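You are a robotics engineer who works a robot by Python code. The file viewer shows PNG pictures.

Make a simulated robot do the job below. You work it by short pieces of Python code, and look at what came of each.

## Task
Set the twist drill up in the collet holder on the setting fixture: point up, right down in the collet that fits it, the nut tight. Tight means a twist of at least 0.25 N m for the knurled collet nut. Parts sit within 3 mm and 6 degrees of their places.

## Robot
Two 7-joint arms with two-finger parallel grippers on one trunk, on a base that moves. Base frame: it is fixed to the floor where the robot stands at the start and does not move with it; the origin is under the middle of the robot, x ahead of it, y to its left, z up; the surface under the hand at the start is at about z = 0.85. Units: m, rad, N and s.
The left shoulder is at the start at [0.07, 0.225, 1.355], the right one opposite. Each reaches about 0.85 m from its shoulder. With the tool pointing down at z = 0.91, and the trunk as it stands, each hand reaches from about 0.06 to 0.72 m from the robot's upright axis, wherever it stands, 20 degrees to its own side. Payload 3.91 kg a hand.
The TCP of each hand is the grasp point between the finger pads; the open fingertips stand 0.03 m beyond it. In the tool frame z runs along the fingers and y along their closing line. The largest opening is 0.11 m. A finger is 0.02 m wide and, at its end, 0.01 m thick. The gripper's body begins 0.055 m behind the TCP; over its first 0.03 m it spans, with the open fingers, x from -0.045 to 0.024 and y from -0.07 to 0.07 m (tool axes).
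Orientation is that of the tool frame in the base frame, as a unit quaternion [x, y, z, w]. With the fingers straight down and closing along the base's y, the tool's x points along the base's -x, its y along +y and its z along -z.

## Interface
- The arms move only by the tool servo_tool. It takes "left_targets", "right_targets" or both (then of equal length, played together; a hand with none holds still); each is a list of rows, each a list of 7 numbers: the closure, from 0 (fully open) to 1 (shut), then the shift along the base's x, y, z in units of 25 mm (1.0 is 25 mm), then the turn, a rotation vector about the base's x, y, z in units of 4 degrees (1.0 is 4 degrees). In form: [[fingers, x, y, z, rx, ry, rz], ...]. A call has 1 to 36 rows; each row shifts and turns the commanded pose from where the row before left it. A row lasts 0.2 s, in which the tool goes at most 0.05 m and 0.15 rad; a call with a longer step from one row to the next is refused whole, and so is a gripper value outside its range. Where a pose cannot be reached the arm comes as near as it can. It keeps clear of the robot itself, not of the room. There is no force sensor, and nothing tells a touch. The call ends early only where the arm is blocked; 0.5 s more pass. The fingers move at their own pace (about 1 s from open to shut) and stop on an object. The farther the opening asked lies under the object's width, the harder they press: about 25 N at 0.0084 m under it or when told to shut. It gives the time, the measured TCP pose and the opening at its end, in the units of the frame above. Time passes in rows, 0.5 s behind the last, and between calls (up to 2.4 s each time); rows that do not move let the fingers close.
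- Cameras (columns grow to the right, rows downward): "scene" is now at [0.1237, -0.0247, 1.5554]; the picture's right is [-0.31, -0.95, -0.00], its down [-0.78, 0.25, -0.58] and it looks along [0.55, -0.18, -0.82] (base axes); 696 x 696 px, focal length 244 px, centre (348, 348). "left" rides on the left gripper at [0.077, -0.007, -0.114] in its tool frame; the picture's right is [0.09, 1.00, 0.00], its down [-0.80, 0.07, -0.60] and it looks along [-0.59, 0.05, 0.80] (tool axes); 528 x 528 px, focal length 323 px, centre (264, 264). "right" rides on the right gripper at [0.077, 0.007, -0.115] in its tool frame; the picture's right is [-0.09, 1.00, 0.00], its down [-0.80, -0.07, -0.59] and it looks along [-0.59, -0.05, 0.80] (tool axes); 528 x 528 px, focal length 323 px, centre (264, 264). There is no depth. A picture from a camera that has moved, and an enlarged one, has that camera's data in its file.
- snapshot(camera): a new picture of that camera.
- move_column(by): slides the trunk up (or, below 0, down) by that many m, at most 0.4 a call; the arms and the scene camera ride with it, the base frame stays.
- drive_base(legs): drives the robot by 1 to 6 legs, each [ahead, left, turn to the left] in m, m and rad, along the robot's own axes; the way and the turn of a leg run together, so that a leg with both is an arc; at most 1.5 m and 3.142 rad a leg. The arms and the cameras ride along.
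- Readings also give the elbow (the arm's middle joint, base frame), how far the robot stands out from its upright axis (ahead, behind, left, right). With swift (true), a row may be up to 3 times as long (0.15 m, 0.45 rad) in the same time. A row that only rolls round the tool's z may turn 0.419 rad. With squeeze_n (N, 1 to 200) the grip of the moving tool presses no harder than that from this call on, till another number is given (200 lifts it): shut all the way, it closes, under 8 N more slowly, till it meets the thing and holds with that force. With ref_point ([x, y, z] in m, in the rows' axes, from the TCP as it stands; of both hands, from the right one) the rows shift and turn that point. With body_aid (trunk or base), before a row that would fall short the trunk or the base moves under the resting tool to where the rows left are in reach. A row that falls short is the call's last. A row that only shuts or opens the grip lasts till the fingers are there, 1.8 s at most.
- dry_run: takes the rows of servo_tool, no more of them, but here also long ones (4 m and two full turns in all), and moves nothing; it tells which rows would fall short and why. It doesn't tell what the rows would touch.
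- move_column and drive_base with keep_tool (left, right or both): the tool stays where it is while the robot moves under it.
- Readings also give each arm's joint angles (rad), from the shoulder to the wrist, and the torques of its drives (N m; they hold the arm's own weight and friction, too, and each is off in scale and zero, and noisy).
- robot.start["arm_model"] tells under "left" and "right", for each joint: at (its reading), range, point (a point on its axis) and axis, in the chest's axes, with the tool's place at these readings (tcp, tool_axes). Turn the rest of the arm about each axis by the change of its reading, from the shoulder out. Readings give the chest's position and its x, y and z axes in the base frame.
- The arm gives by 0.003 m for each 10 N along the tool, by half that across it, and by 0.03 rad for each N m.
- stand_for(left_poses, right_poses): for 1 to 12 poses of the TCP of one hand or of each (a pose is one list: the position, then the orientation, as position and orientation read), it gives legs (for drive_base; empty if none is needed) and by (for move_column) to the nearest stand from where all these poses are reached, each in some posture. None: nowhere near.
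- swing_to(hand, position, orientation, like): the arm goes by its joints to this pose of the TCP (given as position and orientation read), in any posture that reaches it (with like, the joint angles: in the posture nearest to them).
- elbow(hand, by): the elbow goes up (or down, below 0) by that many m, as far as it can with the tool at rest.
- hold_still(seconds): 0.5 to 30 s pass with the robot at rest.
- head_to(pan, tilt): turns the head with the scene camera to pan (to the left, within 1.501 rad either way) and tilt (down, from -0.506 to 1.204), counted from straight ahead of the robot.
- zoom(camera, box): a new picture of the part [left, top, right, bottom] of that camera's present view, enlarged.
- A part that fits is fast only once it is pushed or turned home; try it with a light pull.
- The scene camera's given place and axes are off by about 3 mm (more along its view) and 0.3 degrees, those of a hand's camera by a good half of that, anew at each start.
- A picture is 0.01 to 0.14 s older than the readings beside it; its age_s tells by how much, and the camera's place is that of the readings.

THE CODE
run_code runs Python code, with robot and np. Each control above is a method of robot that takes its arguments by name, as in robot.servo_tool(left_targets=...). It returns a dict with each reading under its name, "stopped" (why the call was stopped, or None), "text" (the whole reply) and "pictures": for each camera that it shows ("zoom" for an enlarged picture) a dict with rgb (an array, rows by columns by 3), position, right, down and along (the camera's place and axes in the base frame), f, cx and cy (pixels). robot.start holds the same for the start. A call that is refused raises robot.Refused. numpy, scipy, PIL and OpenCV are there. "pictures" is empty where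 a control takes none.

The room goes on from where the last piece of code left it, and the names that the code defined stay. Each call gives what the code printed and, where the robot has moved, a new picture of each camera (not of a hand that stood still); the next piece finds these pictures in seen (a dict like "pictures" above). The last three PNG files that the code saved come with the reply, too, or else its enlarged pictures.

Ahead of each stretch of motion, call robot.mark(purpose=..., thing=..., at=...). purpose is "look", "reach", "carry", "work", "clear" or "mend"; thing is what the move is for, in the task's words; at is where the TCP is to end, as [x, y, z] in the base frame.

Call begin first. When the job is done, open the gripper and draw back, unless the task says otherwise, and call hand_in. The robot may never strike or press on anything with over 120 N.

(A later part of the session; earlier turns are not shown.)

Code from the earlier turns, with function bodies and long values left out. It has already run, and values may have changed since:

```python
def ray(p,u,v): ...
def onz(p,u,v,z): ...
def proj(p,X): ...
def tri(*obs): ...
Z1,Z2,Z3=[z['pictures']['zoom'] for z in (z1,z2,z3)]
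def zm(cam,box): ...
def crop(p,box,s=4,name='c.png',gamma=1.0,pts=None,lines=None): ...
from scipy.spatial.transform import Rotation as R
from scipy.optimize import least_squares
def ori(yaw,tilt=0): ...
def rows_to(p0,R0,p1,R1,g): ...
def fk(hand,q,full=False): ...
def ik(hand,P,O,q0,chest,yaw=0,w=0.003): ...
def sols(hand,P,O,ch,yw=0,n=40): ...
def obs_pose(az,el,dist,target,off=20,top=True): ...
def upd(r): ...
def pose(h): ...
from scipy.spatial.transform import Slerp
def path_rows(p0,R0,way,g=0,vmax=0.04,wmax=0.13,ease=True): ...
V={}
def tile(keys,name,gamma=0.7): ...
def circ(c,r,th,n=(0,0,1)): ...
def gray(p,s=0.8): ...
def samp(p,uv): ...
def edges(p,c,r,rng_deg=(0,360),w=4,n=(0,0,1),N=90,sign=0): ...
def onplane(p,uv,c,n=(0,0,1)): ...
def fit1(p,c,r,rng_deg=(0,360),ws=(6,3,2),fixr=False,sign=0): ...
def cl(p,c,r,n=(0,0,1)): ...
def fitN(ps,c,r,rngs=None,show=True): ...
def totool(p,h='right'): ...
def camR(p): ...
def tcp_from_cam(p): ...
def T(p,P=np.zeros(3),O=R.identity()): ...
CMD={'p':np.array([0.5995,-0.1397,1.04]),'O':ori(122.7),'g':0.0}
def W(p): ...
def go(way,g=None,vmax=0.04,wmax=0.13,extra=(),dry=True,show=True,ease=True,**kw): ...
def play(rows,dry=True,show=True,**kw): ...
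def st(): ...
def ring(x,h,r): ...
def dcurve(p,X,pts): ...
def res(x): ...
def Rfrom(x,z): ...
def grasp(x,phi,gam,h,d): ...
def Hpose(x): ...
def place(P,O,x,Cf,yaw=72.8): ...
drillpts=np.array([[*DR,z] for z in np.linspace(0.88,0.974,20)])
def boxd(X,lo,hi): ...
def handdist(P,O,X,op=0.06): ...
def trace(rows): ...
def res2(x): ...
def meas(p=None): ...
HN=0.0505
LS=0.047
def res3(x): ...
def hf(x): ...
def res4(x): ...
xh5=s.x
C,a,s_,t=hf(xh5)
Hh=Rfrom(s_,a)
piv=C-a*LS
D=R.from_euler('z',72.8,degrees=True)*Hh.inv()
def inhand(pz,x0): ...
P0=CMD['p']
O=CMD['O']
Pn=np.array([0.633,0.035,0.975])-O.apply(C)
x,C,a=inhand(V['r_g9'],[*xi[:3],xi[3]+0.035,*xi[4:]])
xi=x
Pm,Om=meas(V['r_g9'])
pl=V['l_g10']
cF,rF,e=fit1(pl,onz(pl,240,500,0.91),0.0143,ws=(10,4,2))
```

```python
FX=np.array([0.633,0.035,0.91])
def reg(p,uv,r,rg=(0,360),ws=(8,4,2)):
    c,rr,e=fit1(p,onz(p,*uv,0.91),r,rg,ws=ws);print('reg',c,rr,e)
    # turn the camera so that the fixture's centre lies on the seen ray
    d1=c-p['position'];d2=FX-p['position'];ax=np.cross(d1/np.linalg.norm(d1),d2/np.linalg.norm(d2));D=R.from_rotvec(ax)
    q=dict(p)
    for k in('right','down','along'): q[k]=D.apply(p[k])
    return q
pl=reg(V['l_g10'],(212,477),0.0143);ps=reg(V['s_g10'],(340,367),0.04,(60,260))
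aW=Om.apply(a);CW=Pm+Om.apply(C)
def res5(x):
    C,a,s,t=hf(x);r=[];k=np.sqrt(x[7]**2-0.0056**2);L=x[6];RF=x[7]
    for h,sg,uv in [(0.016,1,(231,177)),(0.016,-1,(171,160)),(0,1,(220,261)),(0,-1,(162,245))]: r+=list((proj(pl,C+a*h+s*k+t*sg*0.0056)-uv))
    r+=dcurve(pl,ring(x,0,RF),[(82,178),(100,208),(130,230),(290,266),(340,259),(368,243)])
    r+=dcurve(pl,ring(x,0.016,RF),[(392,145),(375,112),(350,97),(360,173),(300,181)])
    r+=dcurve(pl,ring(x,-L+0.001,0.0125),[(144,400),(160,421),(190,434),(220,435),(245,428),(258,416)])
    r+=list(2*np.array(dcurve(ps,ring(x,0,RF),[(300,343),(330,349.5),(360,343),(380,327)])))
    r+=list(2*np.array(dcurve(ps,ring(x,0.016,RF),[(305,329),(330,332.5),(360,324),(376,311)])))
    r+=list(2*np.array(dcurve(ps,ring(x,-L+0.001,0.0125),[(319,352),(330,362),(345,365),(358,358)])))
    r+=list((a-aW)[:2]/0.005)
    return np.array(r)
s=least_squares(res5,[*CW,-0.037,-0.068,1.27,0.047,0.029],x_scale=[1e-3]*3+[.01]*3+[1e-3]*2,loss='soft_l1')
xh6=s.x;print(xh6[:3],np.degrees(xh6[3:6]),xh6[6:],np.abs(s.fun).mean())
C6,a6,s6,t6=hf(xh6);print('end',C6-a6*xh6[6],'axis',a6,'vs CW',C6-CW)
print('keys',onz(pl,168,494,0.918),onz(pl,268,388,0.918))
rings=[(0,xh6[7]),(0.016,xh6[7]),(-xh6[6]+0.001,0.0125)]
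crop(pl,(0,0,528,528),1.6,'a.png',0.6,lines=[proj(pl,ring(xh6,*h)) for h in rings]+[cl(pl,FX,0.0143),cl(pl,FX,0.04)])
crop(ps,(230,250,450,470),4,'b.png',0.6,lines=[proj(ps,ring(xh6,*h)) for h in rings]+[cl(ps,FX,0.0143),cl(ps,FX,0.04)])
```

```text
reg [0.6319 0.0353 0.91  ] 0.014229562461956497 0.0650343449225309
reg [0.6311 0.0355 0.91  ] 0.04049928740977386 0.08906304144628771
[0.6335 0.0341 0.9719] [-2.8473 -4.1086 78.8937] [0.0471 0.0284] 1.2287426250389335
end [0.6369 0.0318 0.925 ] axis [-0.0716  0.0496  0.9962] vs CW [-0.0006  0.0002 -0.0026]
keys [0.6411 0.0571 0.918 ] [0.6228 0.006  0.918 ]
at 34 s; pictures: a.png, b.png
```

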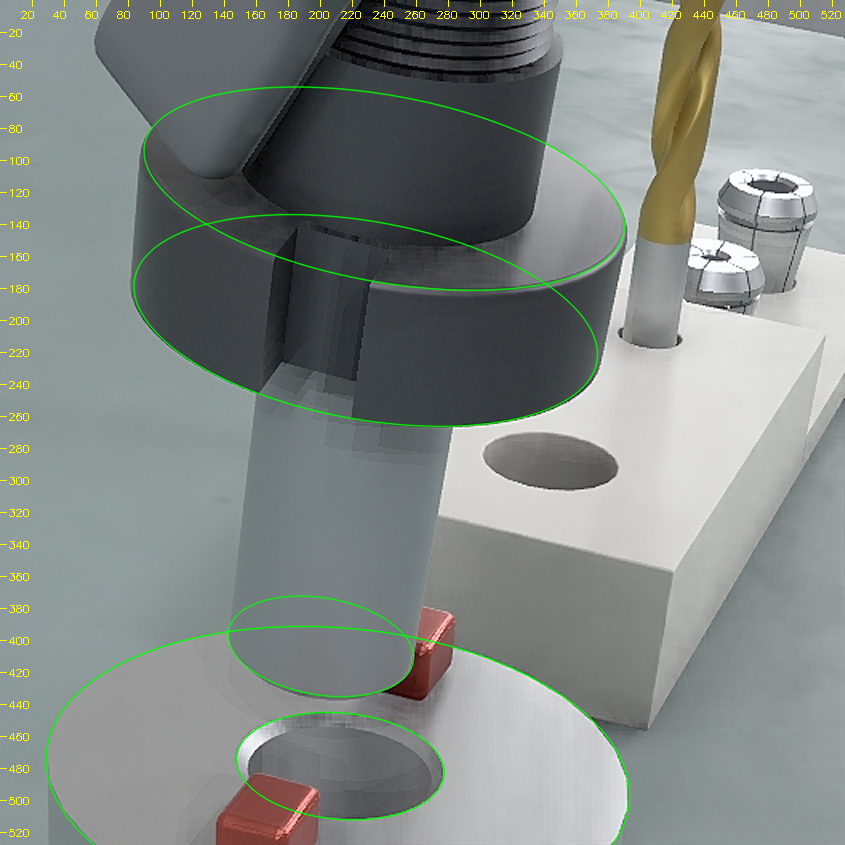

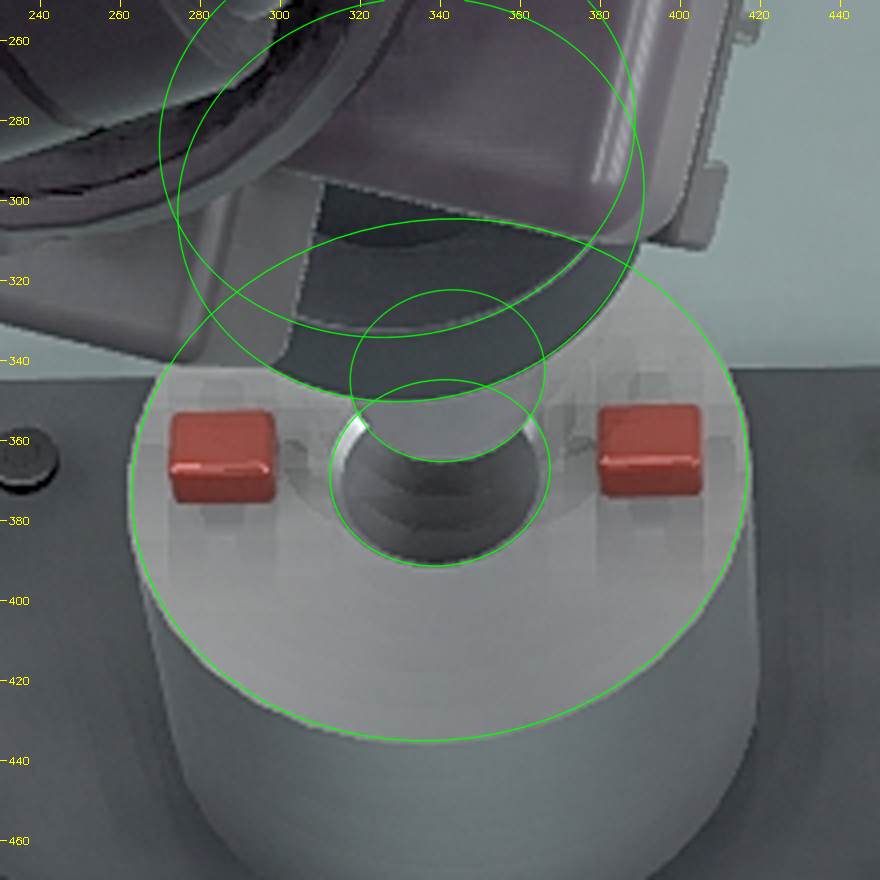

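```python
end=C6-a6*xh6[6];Hh=Rfrom(s6,a6);D=R.from_euler('z',72.8,degrees=True)*Hh.inv()
tgt=np.array([0.633,0.035,0.9135])
Pn=tgt+D.apply(CMD['p']-end)
robot.mark(purpose='carry',thing='collet holder',at=(Pn-[0,0,0.0505]).tolist())
r=go([(Pn+[0,0,0.005],D*CMD['O']),(Pn,D*CMD['O'])],vmax=0.007,wmax=0.07)
V['r_g11']=zm('right',[205,180,325,300]);V['l_g11']=zm('left',[200,115,310,225]);V['s_g11']=zm('scene',[270,300,386,416])
x,C,a=inhand(V['r_g11'],[*xi[:3],xi[3]+0.015,*xi[4:]]);print(C,a,np.degrees(x[3:5]));xi=x
Pm,Om=meas(V['r_g11']);print(Pm-CMD['p'],'axis',Om.apply(a),'C',Pm+Om.apply(C),'end',Pm+Om.apply(C-a*LS))
pl=reg(V['l_g11'],(235,440),0.04,(-40,200),ws=(12,5,2));ps=reg(V['s_g11'],(340,367),0.04,(90,250))
xe=np.array([0.633,0.035,0.9135+0.047,0,0,np.radians(72.8)])
rings=[(0,0.0285),(0.016,0.0285),(-0.046,0.0125)]
crop(pl,(0,0,528,528),1.8,'a.png',0.6,lines=[proj(pl,ring(xe,*h)) for h in rings]+[cl(pl,FX,0.04)])
crop(ps,(230,250,450,470),4,'b.png',0.6,lines=[proj(ps,ring(xe,*h)) for h in rings]+[cl(ps,FX,0.04)])
```

```text
t 34.6 cmd [0.6346 0.0338 1.0122] err mm [ 0.1  0.  -1.4] deg [-0.43 -0.18  0.15] open 0.0322
   q [1.691, 0.14, -2.087, 1.534, -1.328, -0.314, 0.545] tau [21.48, 1.55, 7.85, -2.71, -0.68, -1.01, -0.08] chest z 1.357
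[-0.0244  0.      0.042 ] [ 0.4547  0.002  -0.8907] [62.9565  0.1136]
[ 0.0003 -0.0004 -0.0005] axis [-0.035   0.0192  0.9992] C [0.6345 0.0341 0.9631] end [0.6361 0.0332 0.9162]
reg [0.6318 0.0352 0.91  ] 0.03975991149258307 0.08186833154552597
reg [0.6312 0.0356 0.91  ] 0.040587120983284604 0.07573043680205935
at 35 s; pictures: scene, right, a.png, b.png
```

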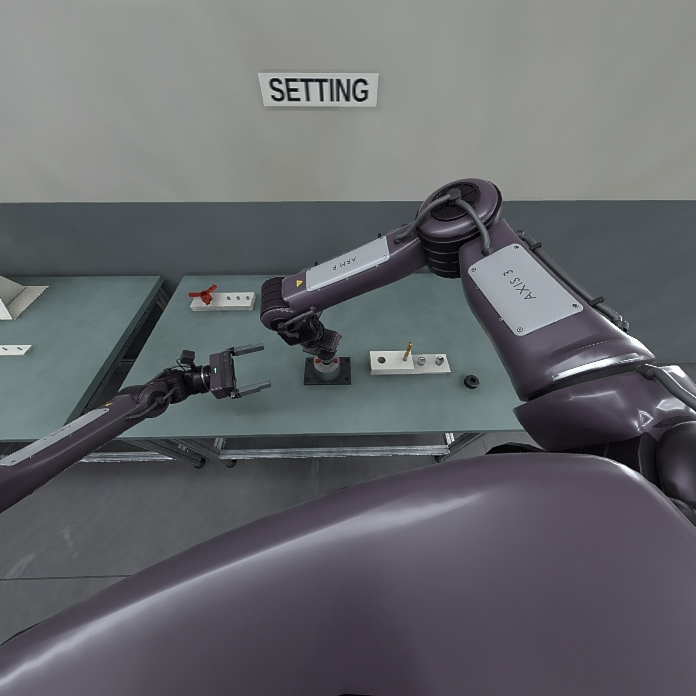

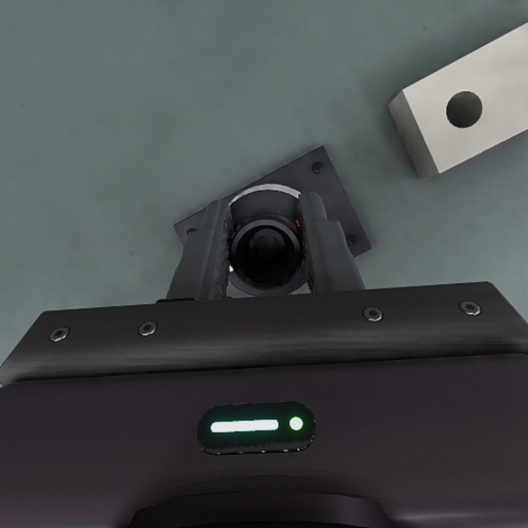

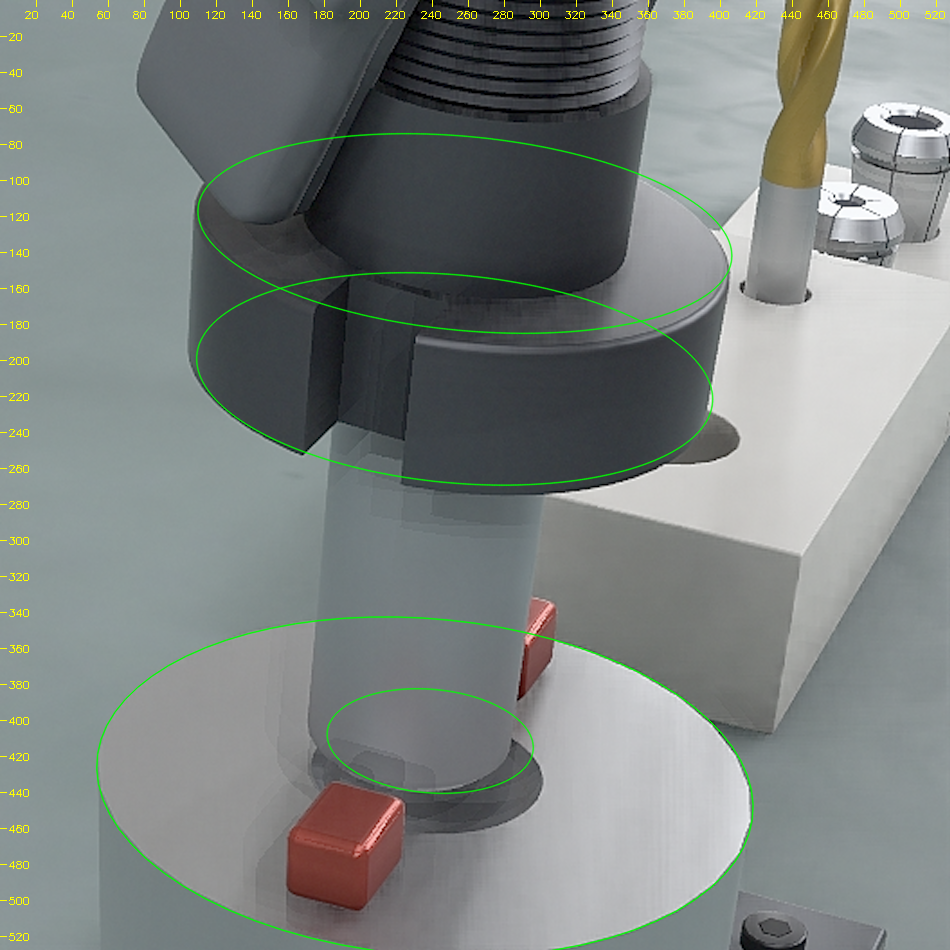

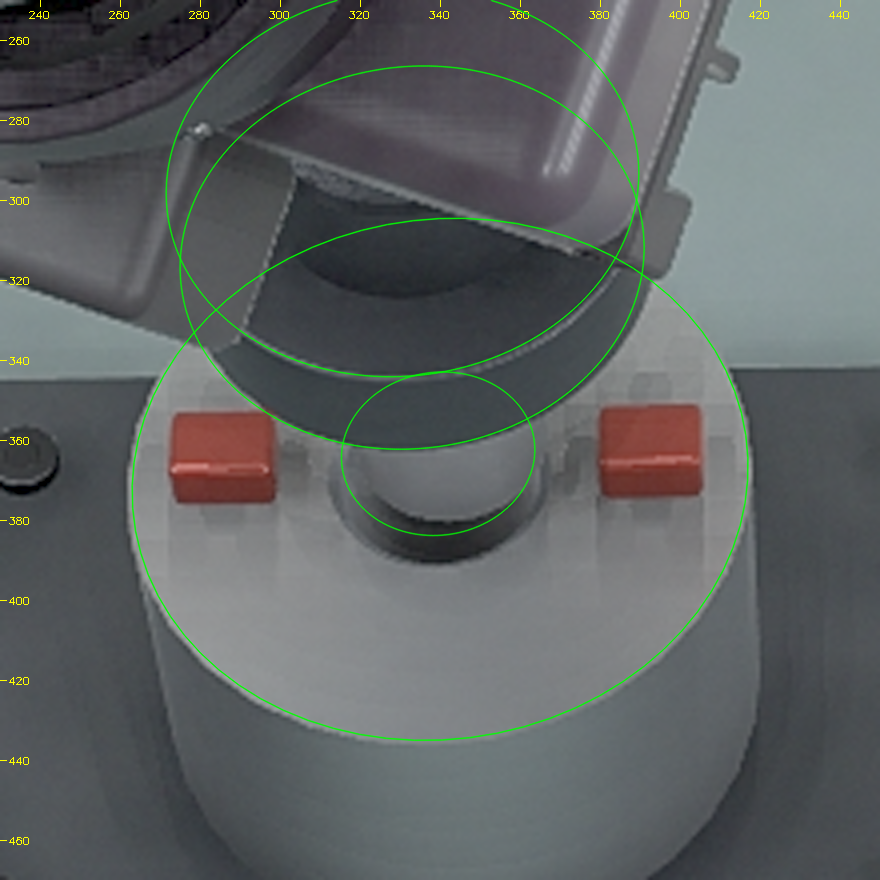

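```python
P0=CMD['p'].copy();O=CMD['O']
r=go([(P0+[-0.0026,0.0015,-0.0005],O),(P0+[-0.0026,0.0015,-0.009],O),(P0+[-0.0008,0.0005,-0.03],O)],vmax=0.004)
V['r_g12']=zm('right',[205,180,325,300]);V['l_g12']=zm('left',[200,125,310,235]);V['s_g12']=zm('scene',[270,300,386,416])
x,C,a=inhand(V['r_g12'],[*xi[:3],xi[3],*xi[4:]]);print(C,a,np.degrees(x[3:5]));xi=x
Pm,Om=meas(V['r_g12']);print(Pm-CMD['p'],'axis',Om.apply(a),'C',Pm+Om.apply(C),'end',Pm+Om.apply(C-a*LS))
crop(V['l_g12'],(0,0,528,528),1.8,'a.png',0.6);crop(V['s_g12'],(230,250,450,470),4,'b.png',0.6)
```

```text
t 36.9 cmd [0.6338 0.0343 0.9822] err mm [-0.5 -0.4 -0.5] deg [-0.25 -0.01  0.15] open 0.032
   q [1.63, 0.119, -2.119, 1.482, -1.279, -0.349, 0.529] tau [21.06, 0.75, 7.44, -3.14, -0.86, -1.09, -0.09] chest z 1.357
[-0.0251 -0.0002  0.0415] [ 0.4868  0.009  -0.8735] [60.8706  0.5154]
[ 0.     -0.0007 -0.001 ] axis [-0.0097 -0.011   0.9999] C [0.6328 0.035  0.9328] end [0.6332 0.0355 0.8858]
at 37 s; pictures: scene, right, a.png, b.png
```

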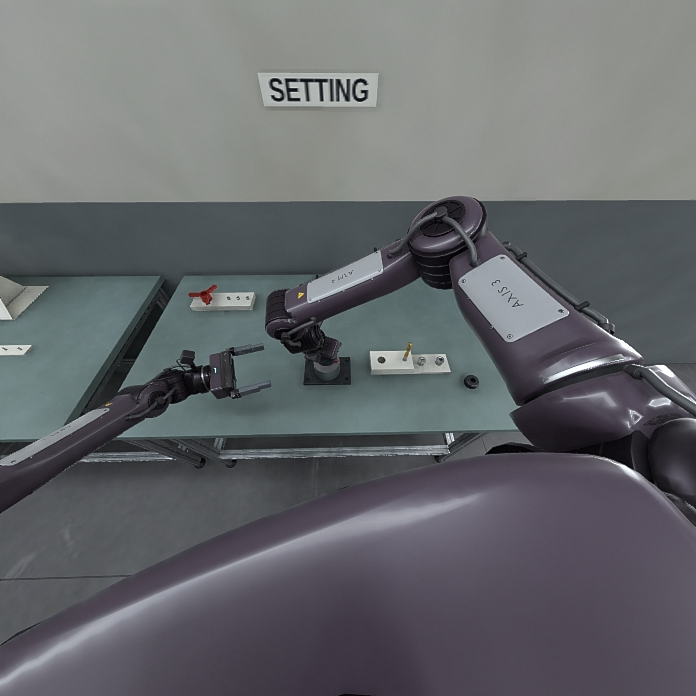

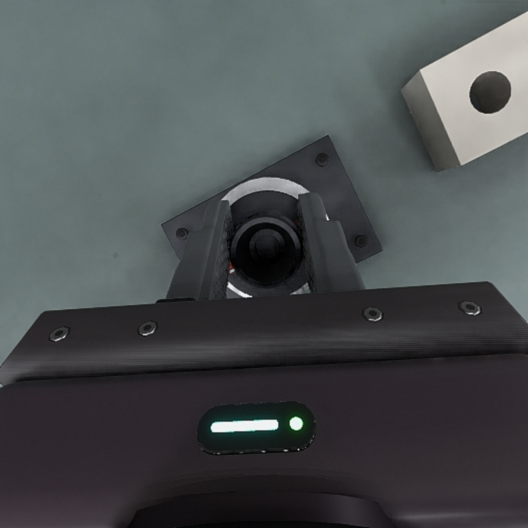

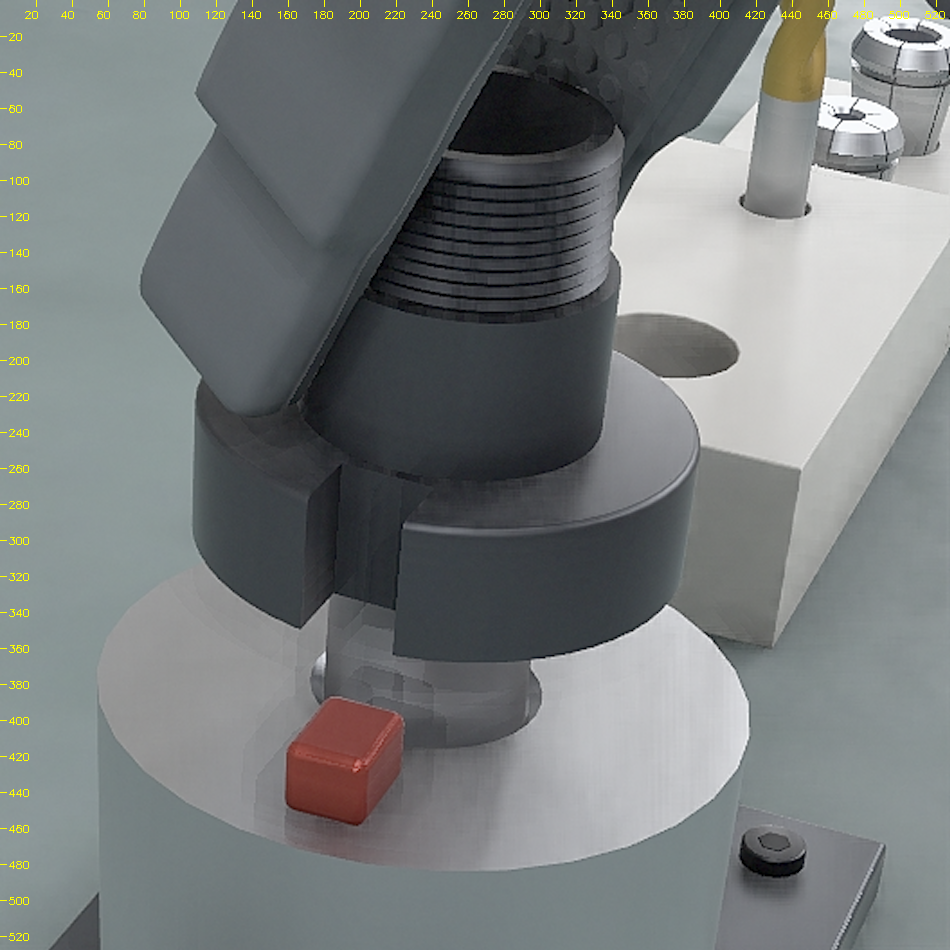

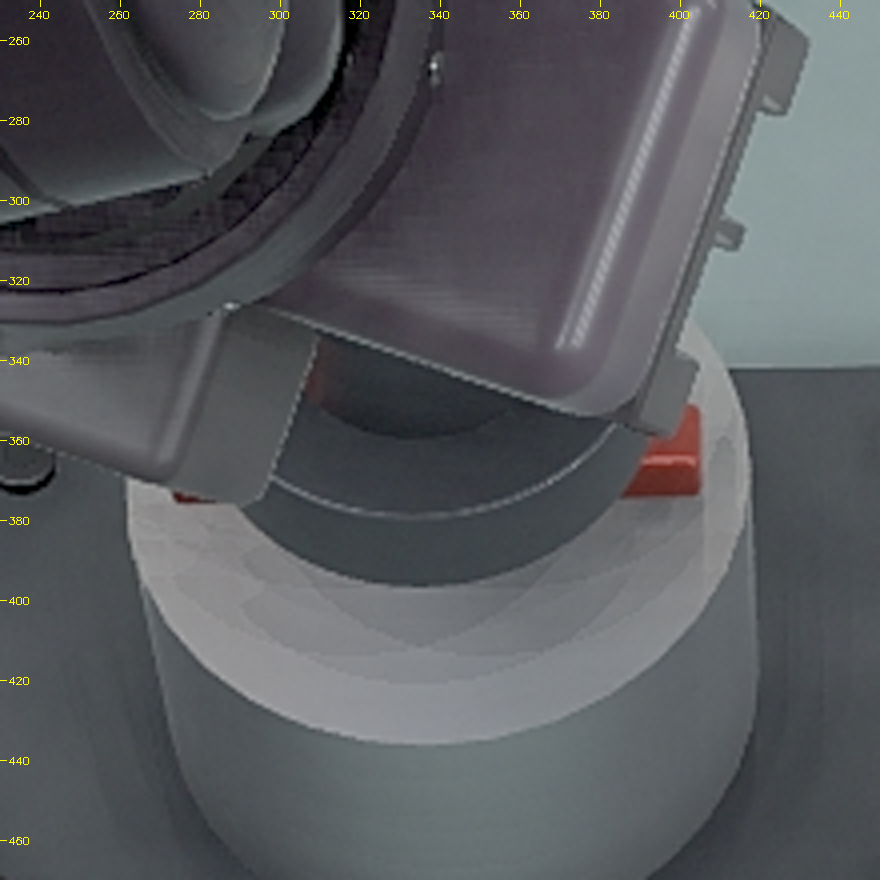

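```python
pl=reg(V['l_g12'],(235,390),0.04,(-10,190),ws=(12,5,2))
def oncyl(p,uv,r,c=FX):
    o,d=ray(p,*uv);o2=(o-c)[:2];d2=d[:2];A=d2@d2;B=2*o2@d2;Cc=o2@o2-r*r
    t=(-B-np.sqrt(B*B-4*A*Cc))/(2*A);X=o+d*t;return round(np.degrees(np.arctan2(X[1]-c[1],X[0]-c[0])),2),round(X[2],4)
sl=[oncyl(pl,uv,0.0288) for uv in [(168,348),(219,364),(170.5,276),(224,293)]];print(sl,np.mean([s[0] for s in sl]))
# key: flat outer face, bottom corners on the fixture's top
k=[onz(pl,*uv,0.91) for uv in [(159,449),(202.5,459),(224,424)]];print([ (np.degrees(np.arctan2(*(x-FX)[1::-1])).round(2),np.linalg.norm((x-FX)[:2]).round(4)) for x in k])
m=(k[0]+k[1])/2-FX;print('key az',np.degrees(np.arctan2(m[1],m[0])),'w',np.linalg.norm(k[0]-k[1]))
```

```text
reg [0.6319 0.0355 0.91  ] 0.03964759493990798 0.06663990668854397
[(np.float64(62.59), np.float64(0.9309)), (np.float64(84.37), np.float64(0.9302)), (np.float64(62.5), np.float64(0.9464)), (np.float64(84.6), np.float64(0.9456))] 73.515
[(np.float64(65.02), np.float64(0.033)), (np.float64(81.45), np.float64(0.0324)), (np.float64(85.14), np.float64(0.018))]
key az 73.16010890567115 w 0.00937253824416849
at 37 s; pictures: none, as the robot has not moved
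```

```python
P0=CMD['p'].copy();O=R.from_euler('z',-0.4,degrees=True)*CMD['O']
r=go([(P0+[0.0003,0.0002,-0.010],O),(P0+[0.0003,0.0002,-0.0215],O)],vmax=0.004)
V['l_g13']=zm('left',[200,125,310,235])
pl=reg(V['l_g13'],(235,390),0.04,(-10,190),ws=(12,5,2))
crop(V['l_g13'],(0,0,528,528),1.8,'a.png',0.6)
```

```text
t 38.5 cmd [0.6341 0.0345 0.9607] err mm [ 0.1 -1.2 -0.1] deg [-0.53  0.18 -0.02] open 0.032
   q [1.599, 0.094, -2.152, 1.44, -1.244, -0.351, 0.529] tau [18.63, 0.12, 6.8, -2.07, -0.4, -0.51, -0.12] chest z 1.3556
reg [0.6318 0.0351 0.91  ] 0.03970331846159131 0.06967717437120213
at 39 s; pictures: scene, right, a.png
```

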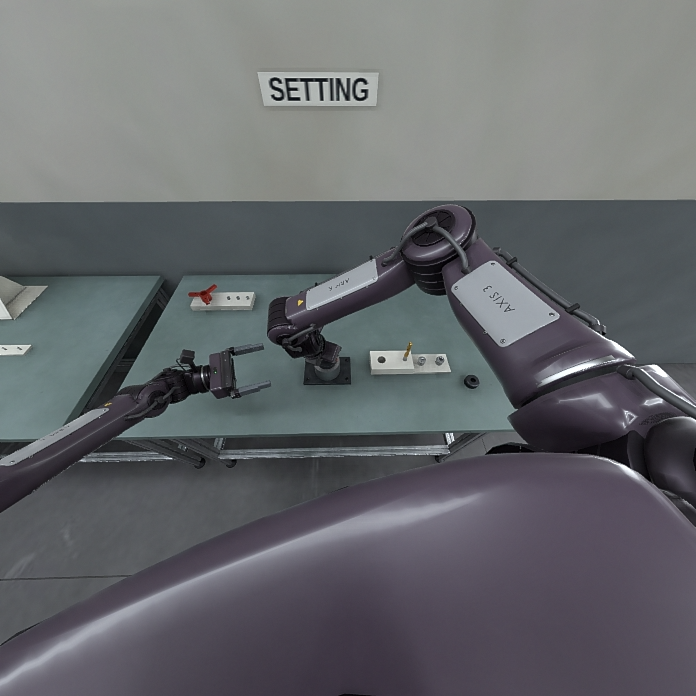

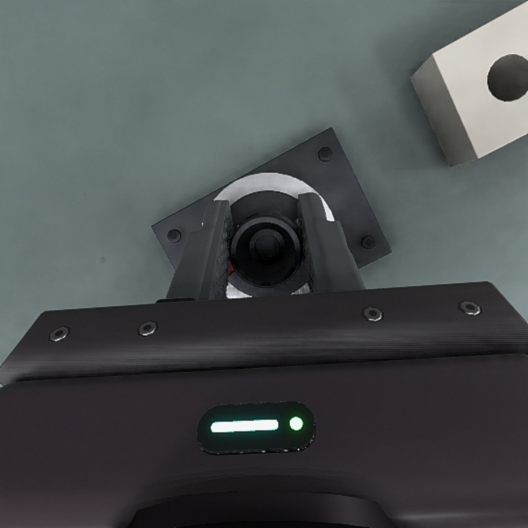

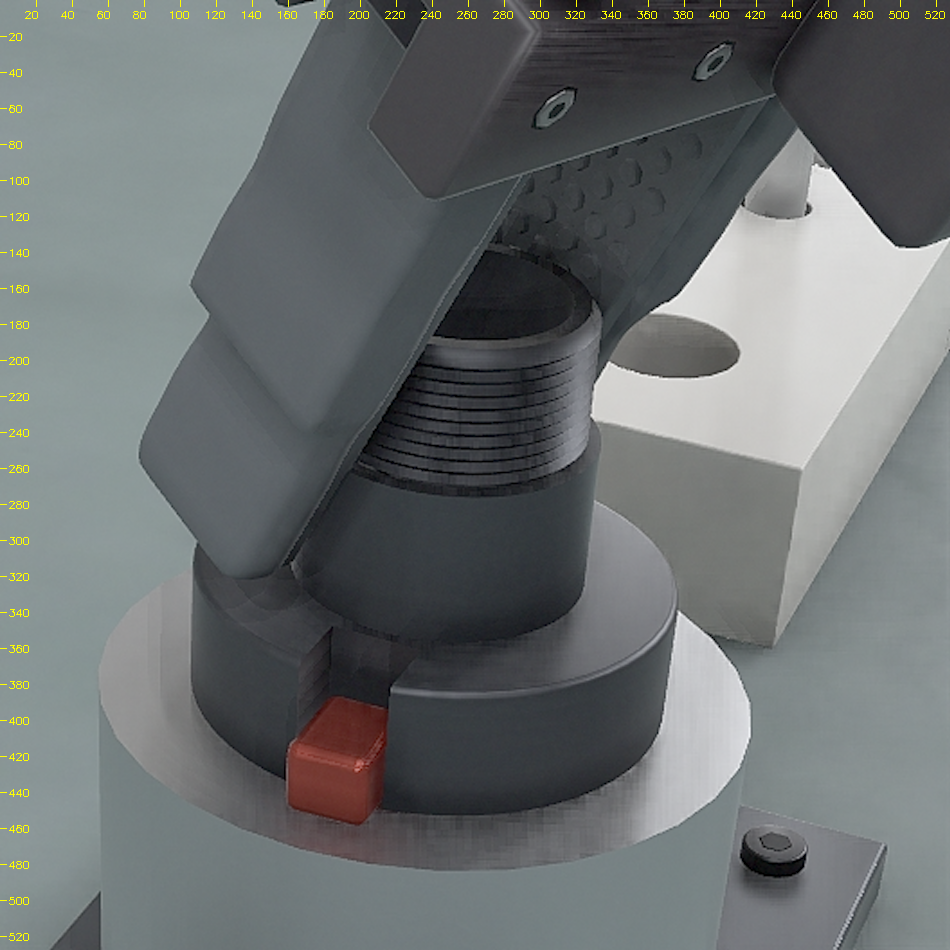

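```python
o=[]
for k,uv in [('r_col',(155,255)),('l_rack2',(329,262)),('l_rack3',(330,263))]:
    o.append((V[k],*uv))
o.append((Z2,229,284))
print(tri(*o))
Ct_,_=tri(*o)
p=V['r_col']
for uv,r0 in [((155,255),0.0072),((155,253),0.006),((404,303),0.0042),((404,302),0.003)]:
    c,rr,e=fit1(p,onz(p,*uv,Ct_[2]),r0,ws=(2.5,1.5));print(c,round(rr*2e3,2),e)
p=V['l_g12'];print('drill dia',np.linalg.norm(np.cross(ray(p,421.5,70)[1],ray(p,458,76)[1]))*np.linalg.norm(p['position']-[0.578,-0.21,0.897]))
p=V['r_hold'];print('drill dia',np.linalg.norm(np.cross(ray(p,47,185)[1],ray(p,98,176)[1]))*np.linalg.norm(p['position']-[0.578,-0.21,0.888]))
crop(V['l_rack3'],(260,230,400,370),6,'a.png',0.8);crop(V['r_col'],(80,150,480,370),2.6,'b.png',0.8)
print('drill',tri((V['r_hold'],112,358),(V['r_drill2'],367,325),(V['l_rack3'],290,29)),tri((V['r_hold'],69,168),(V['r_drill2'],170,213),(V['l_g12'],431,114)))
```

```text
(array([ 0.5457, -0.3237,  0.8812]), array([0.0009, 0.0013, 0.0011, 0.002 ]))
[ 0.5453 -0.3244  0.8812] 14.43 0.044575514213316715
[ 0.5445 -0.3242  0.8812] 12.86 0.09633594050299744
[ 0.5628 -0.2667  0.8812] 8.39 0.047733006037142464
[ 0.562  -0.2668  0.8812] 6.86 0.07282874764950355
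drill dia 0.012828371690908474
drill dia 0.01231095747561171
drill (array([ 0.5798, -0.2111,  0.9718]), array([0.0008, 0.0008, 0.0005])) (array([ 0.5795, -0.2111,  0.8809]), array([0.0005, 0.0016, 0.0013]))
at 39 s; pictures: a.png, b.png
```

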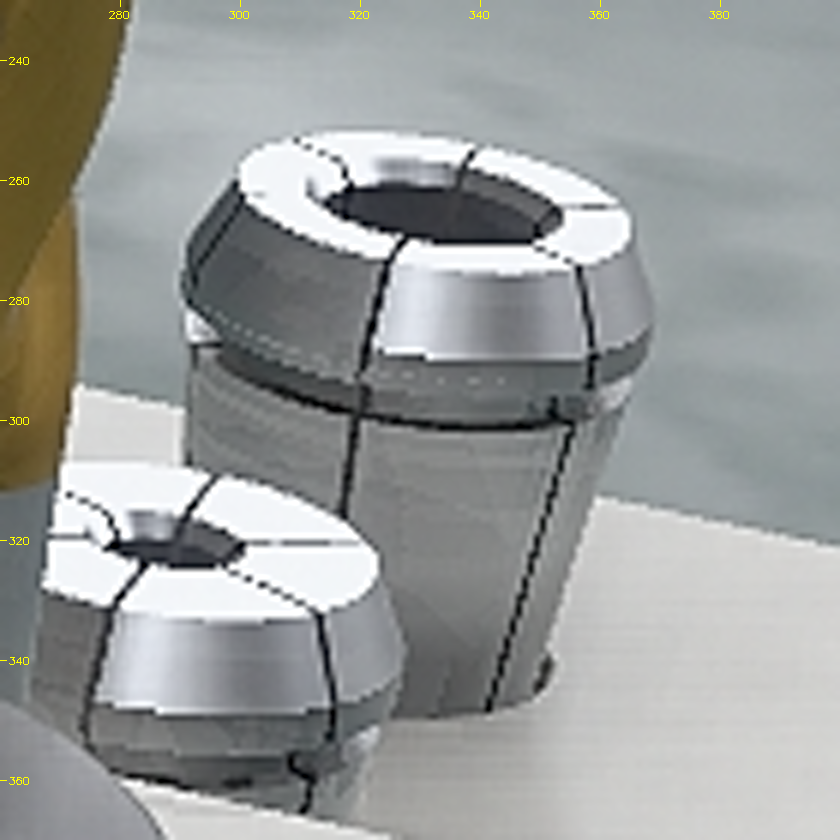

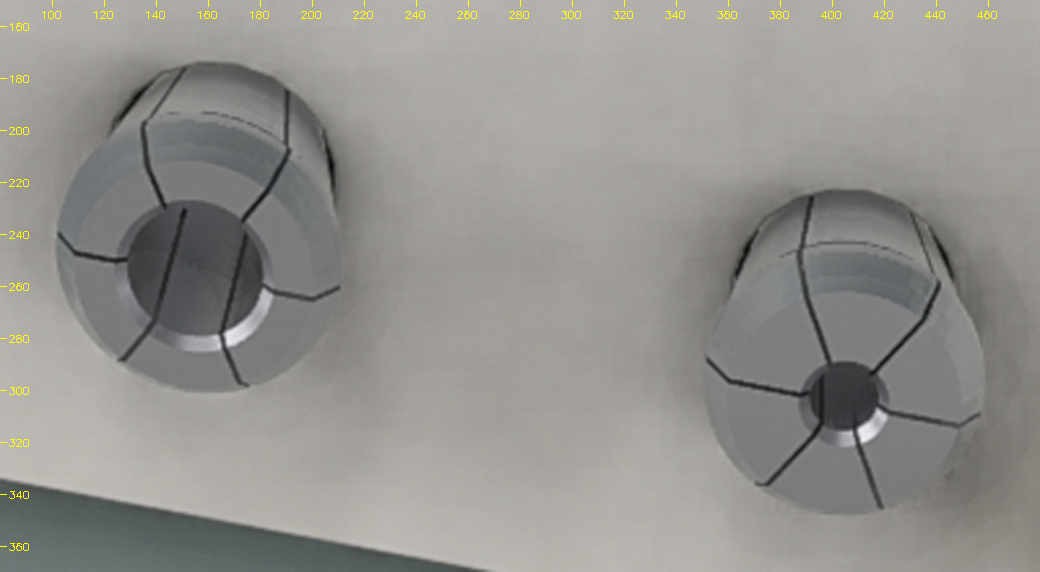

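```python
P0=CMD['p'].copy();O0_=CMD['O'];Oc=ori(80)
sl=Slerp([0,1],R.concatenate([O0_,Oc]))
robot.mark(purpose='clear',thing='collet holder',at=(P0+[-0.012,0.005,0.055]).tolist())
rows=[[0.52,0,0,0,0,0,0]]+path_rows(P0,O0_,[(P0+[-0.012,0.005,0.055],O0_)],0.52,vmax=0.03,ease=False)
r=play(rows,show=False)
way=[([0.60,-0.08,1.035],sl(0.5)),([0.568,-0.22,1.035],sl(0.95)),([0.548,-0.31,1.005],Oc),([0.5455,-0.3238,0.955],Oc)]
rows=path_rows(CMD['p'],CMD['O'],way,0.55,vmax=0.042)
print(len(rows),[round(handdist(P,O,drillpts),3) for P,O in trace(rows)])
robot.mark(purpose='reach',thing='collet',at=[0.5455,-0.3238,0.902])
r=play(rows)
```

```text
13 [np.float64(0.187), np.float64(0.163), np.float64(0.14), np.float64(0.12), np.float64(0.102), np.float64(0.078), np.float64(0.053), np.float64(0.033), np.float64(0.03), np.float64(0.046), np.float64(0.083), np.float64(0.088), np.float64(0.081)]
t 43.8 cmd [ 0.5455 -0.3238  0.955 ] err mm [ 2.3  0.8 -1.3] deg [0.01 0.16 0.02] open 0.0492
   q [1.698, 1.189, -2.199, 1.536, -1.061, 0.065, 0.522] tau [13.23, -1.11, 7.38, -1.87, 0.18, -0.02, -0.08] chest z 1.3526
at 44 s; pictures: scene, right
```

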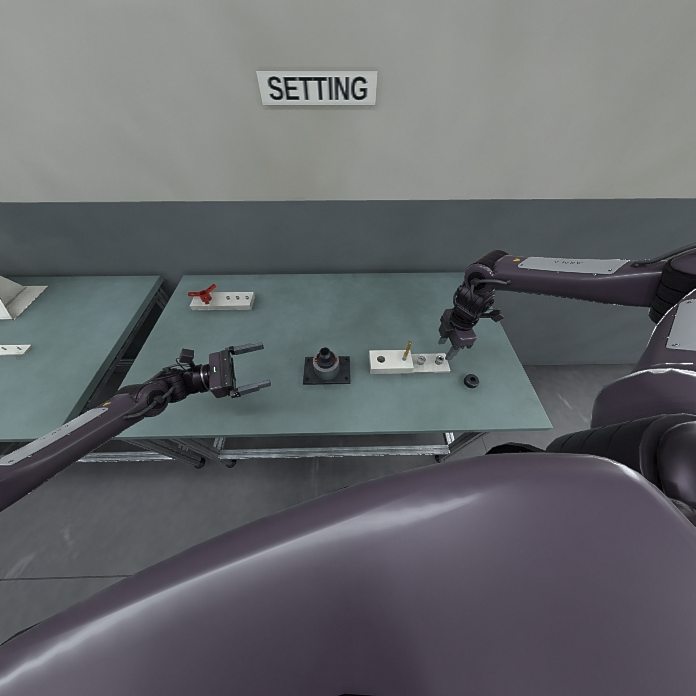

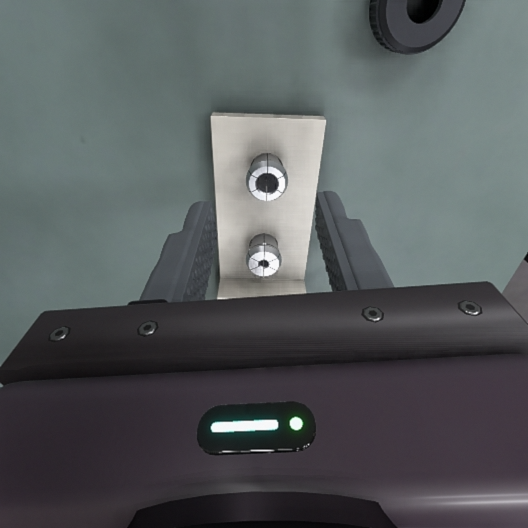

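```python
V['r_c1']=zm('right',[223,135,311,223]);V['l_c1']=zm('left',[262,65,350,153]);V['l_h1']=zm('left',[200,130,310,240]);V['s_h1']=zm('scene',[270,300,386,416])
Pm,Om=meas(V['r_c1']);print(Pm-CMD['p'])
p=T(V['r_c1'],Pm,Om)
for z in (0.881,0.884):
    c,rr,e=fit1(p,onz(p,266,291,z),0.0072,ws=(5,2));c2,rr2,e=fit1(p,c,0.0108,(-120,0),ws=(5,2));print(c,rr,c2,rr2)
print(tri((p,*proj(p,c)),(V['l_c1'],258,384)))
crop(p,(100,80,430,430),2.4,'a.png',0.9,lines=[cl(p,c,rr)]);tile(['l_c1','l_h1'],'b.png')
pl=reg(V['l_h1'],(235,366),0.04,(-10,190),ws=(12,5,2))
for z in (0.959,0.9605,0.962): print(fit1(pl,onz(pl,256,140,z),0.01265,ws=(8,3,2)))
```

```text
[ 0.0023 -0.0005 -0.0018]
[ 0.5466 -0.3226  0.881 ] 0.007258010460637076 [ 0.5466 -0.3226  0.881 ] 0.010935710815070833
[ 0.5463 -0.3238  0.884 ] 0.0071418596794569494 [ 0.5463 -0.3238  0.884 ] 0.010757412208532366
(array([ 0.5451, -0.3234,  0.8834]), array([0.0013, 0.0013]))
reg [0.6312 0.0322 0.91  ] 0.03999384154743962 0.07823275345576752
(array([0.6328, 0.0328, 0.959 ]), np.float64(0.012772411139332066), np.float64(0.06239181338097907))
(array([0.6326, 0.0363, 0.9605]), np.float64(0.012621124384391613), np.float64(0.06013680480345708))
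(array([0.6325, 0.0398, 0.962 ]), np.float64(0.012472396434131823), np.float64(0.0610508628813948))
at 44 s; pictures: a.png, b.png
```

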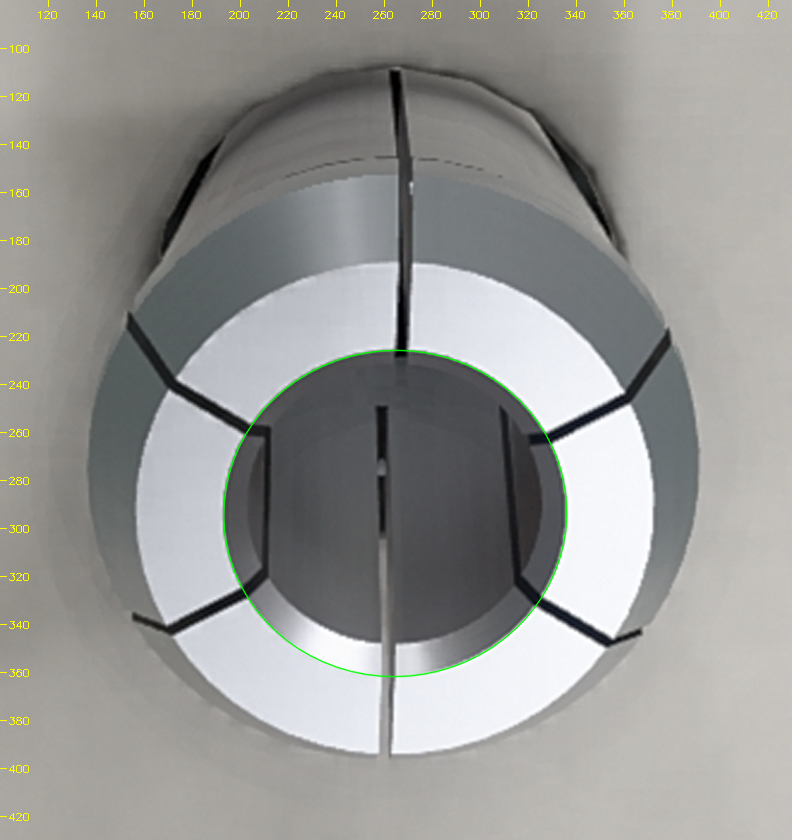

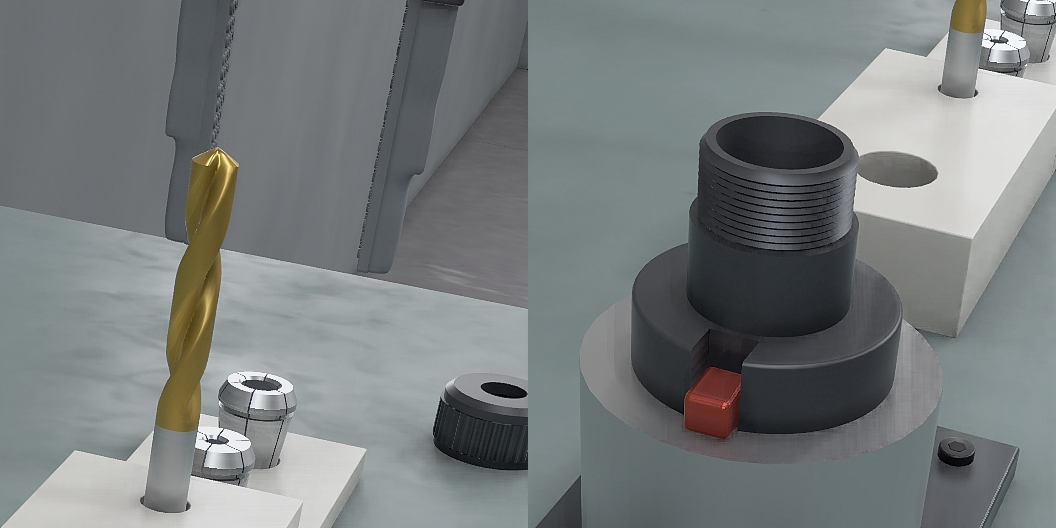

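```python
off=CMD['p']-Pm
Pc=np.array([0.5464,-0.3234,0.901])+off*0.85
robot.mark(purpose='reach',thing='collet',at=[0.5464,-0.3234,0.901])
r=go([(Pc+[0,0,0.03],CMD['O']),(Pc,CMD['O'])],g=0.62,vmax=0.018,extra=[1.0])
V['r_c2']=zm('right',[215,160,315,260]);V['l_c2']=zm('left',[262,85,350,173]);tile(['r_c2','l_c2'],'a.png',0.8)
```

```text
t 46.6 cmd [ 0.5445 -0.323   0.9025] err mm [0.4 0.3 0.2] deg [ 0.07 -0.09  0.18] open 0.0244
   q [1.552, 1.124, -2.201, 1.452, -0.922, 0.063, 0.525] tau [13.71, 1.42, 6.2, -1.57, 0.05, -0.05, -0.17] chest z 1.3526
at 47 s; pictures: scene, right, a.png
```

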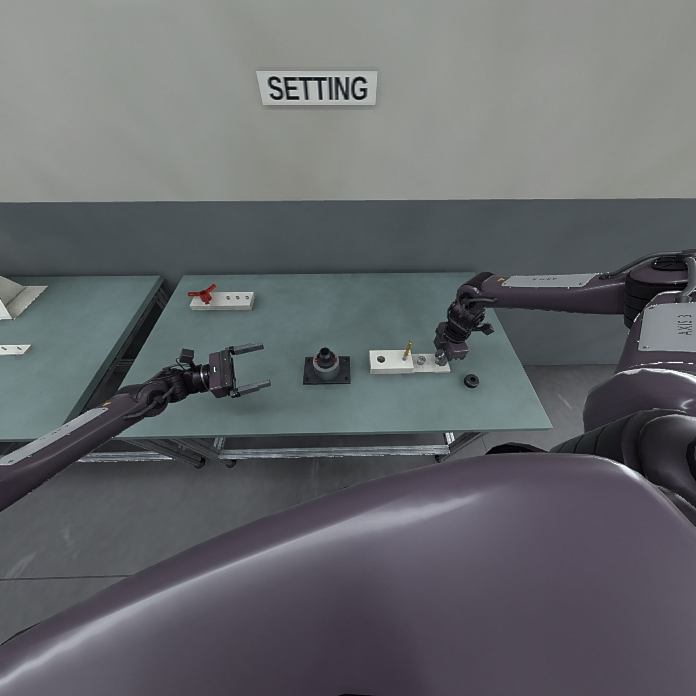

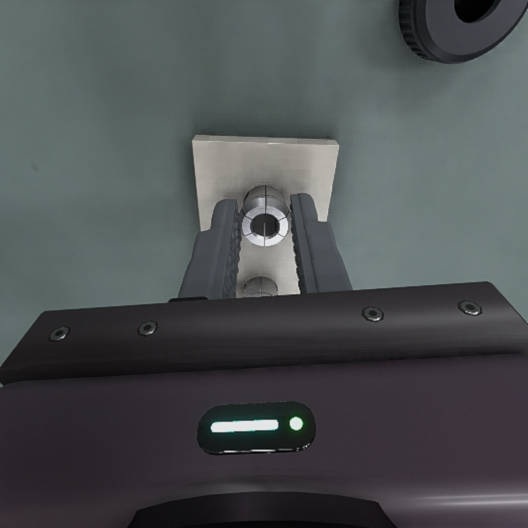

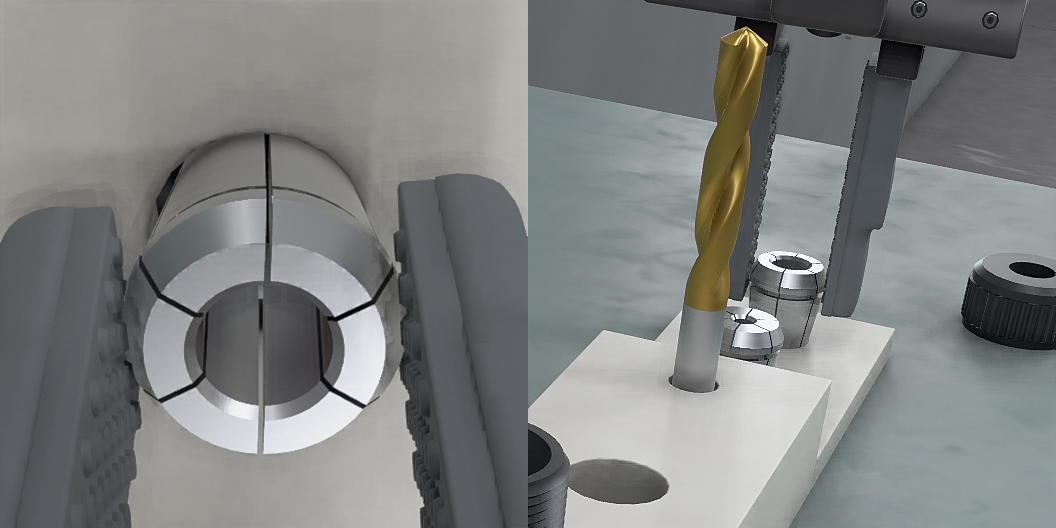

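```python
P0=CMD['p'].copy();O=CMD['O']
robot.mark(purpose='carry',thing='collet',at=[0.633,0.035,0.99])
rows=[[1,0,0,0.1,0,0,0],[1,0,0,0.2,0,0,0],[1,0,0,0.3,0,0,0]]
P1=P0+[0,0,0.015]
rows+=path_rows(P1,O,[(P0+[0,0.003,0.06],O),([0.535,-0.285,1.015],O),([0.54,-0.20,1.04],O),([0.605,-0.03,1.036],O),([0.633,0.035,1.024],O)],1.0,vmax=0.038)
tr=trace(rows);print(len(rows),[round(min(handdist(P,O_,drillpts,0.026),np.linalg.norm(drillpts-(P-[0,0,0.045]),axis=1).min()-0.015),3) for P,O_ in tr])
r=play(rows)
V['r_c3']=zm('right',[205,150,325,270]);V['l_c3']=zm('left',[200,85,310,195]);V['s_c3']=zm('scene',[270,290,386,406]);tile(['r_c3','l_c3'],'a.png',0.7);crop(V['s_c3'],(220,240,440,460),4,'b.png',0.6)
```

```text
16 [np.float64(0.072), np.float64(0.072), np.float64(0.072), np.float64(0.073), np.float64(0.083), np.float64(0.078), np.float64(0.052), np.float64(0.031), np.float64(0.03), np.float64(0.047), np.float64(0.076), np.float64(0.111), np.float64(0.146), np.float64(0.181), np.float64(0.196), np.float64(0.206)]
t 50.9 cmd [0.633 0.035 1.024] err mm [ 1.7 -0.4  0.4] deg [-0.07  0.09  0.18] open 0.0244
   q [1.688, 0.319, -1.976, 1.4, -1.222, 0.168, 1.262] tau [19.77, 1.21, 7.54, -2.27, 0.19, -0.14, -0.09] chest z 1.3551
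at 51 s; pictures: scene, right, a.png, b.png
```

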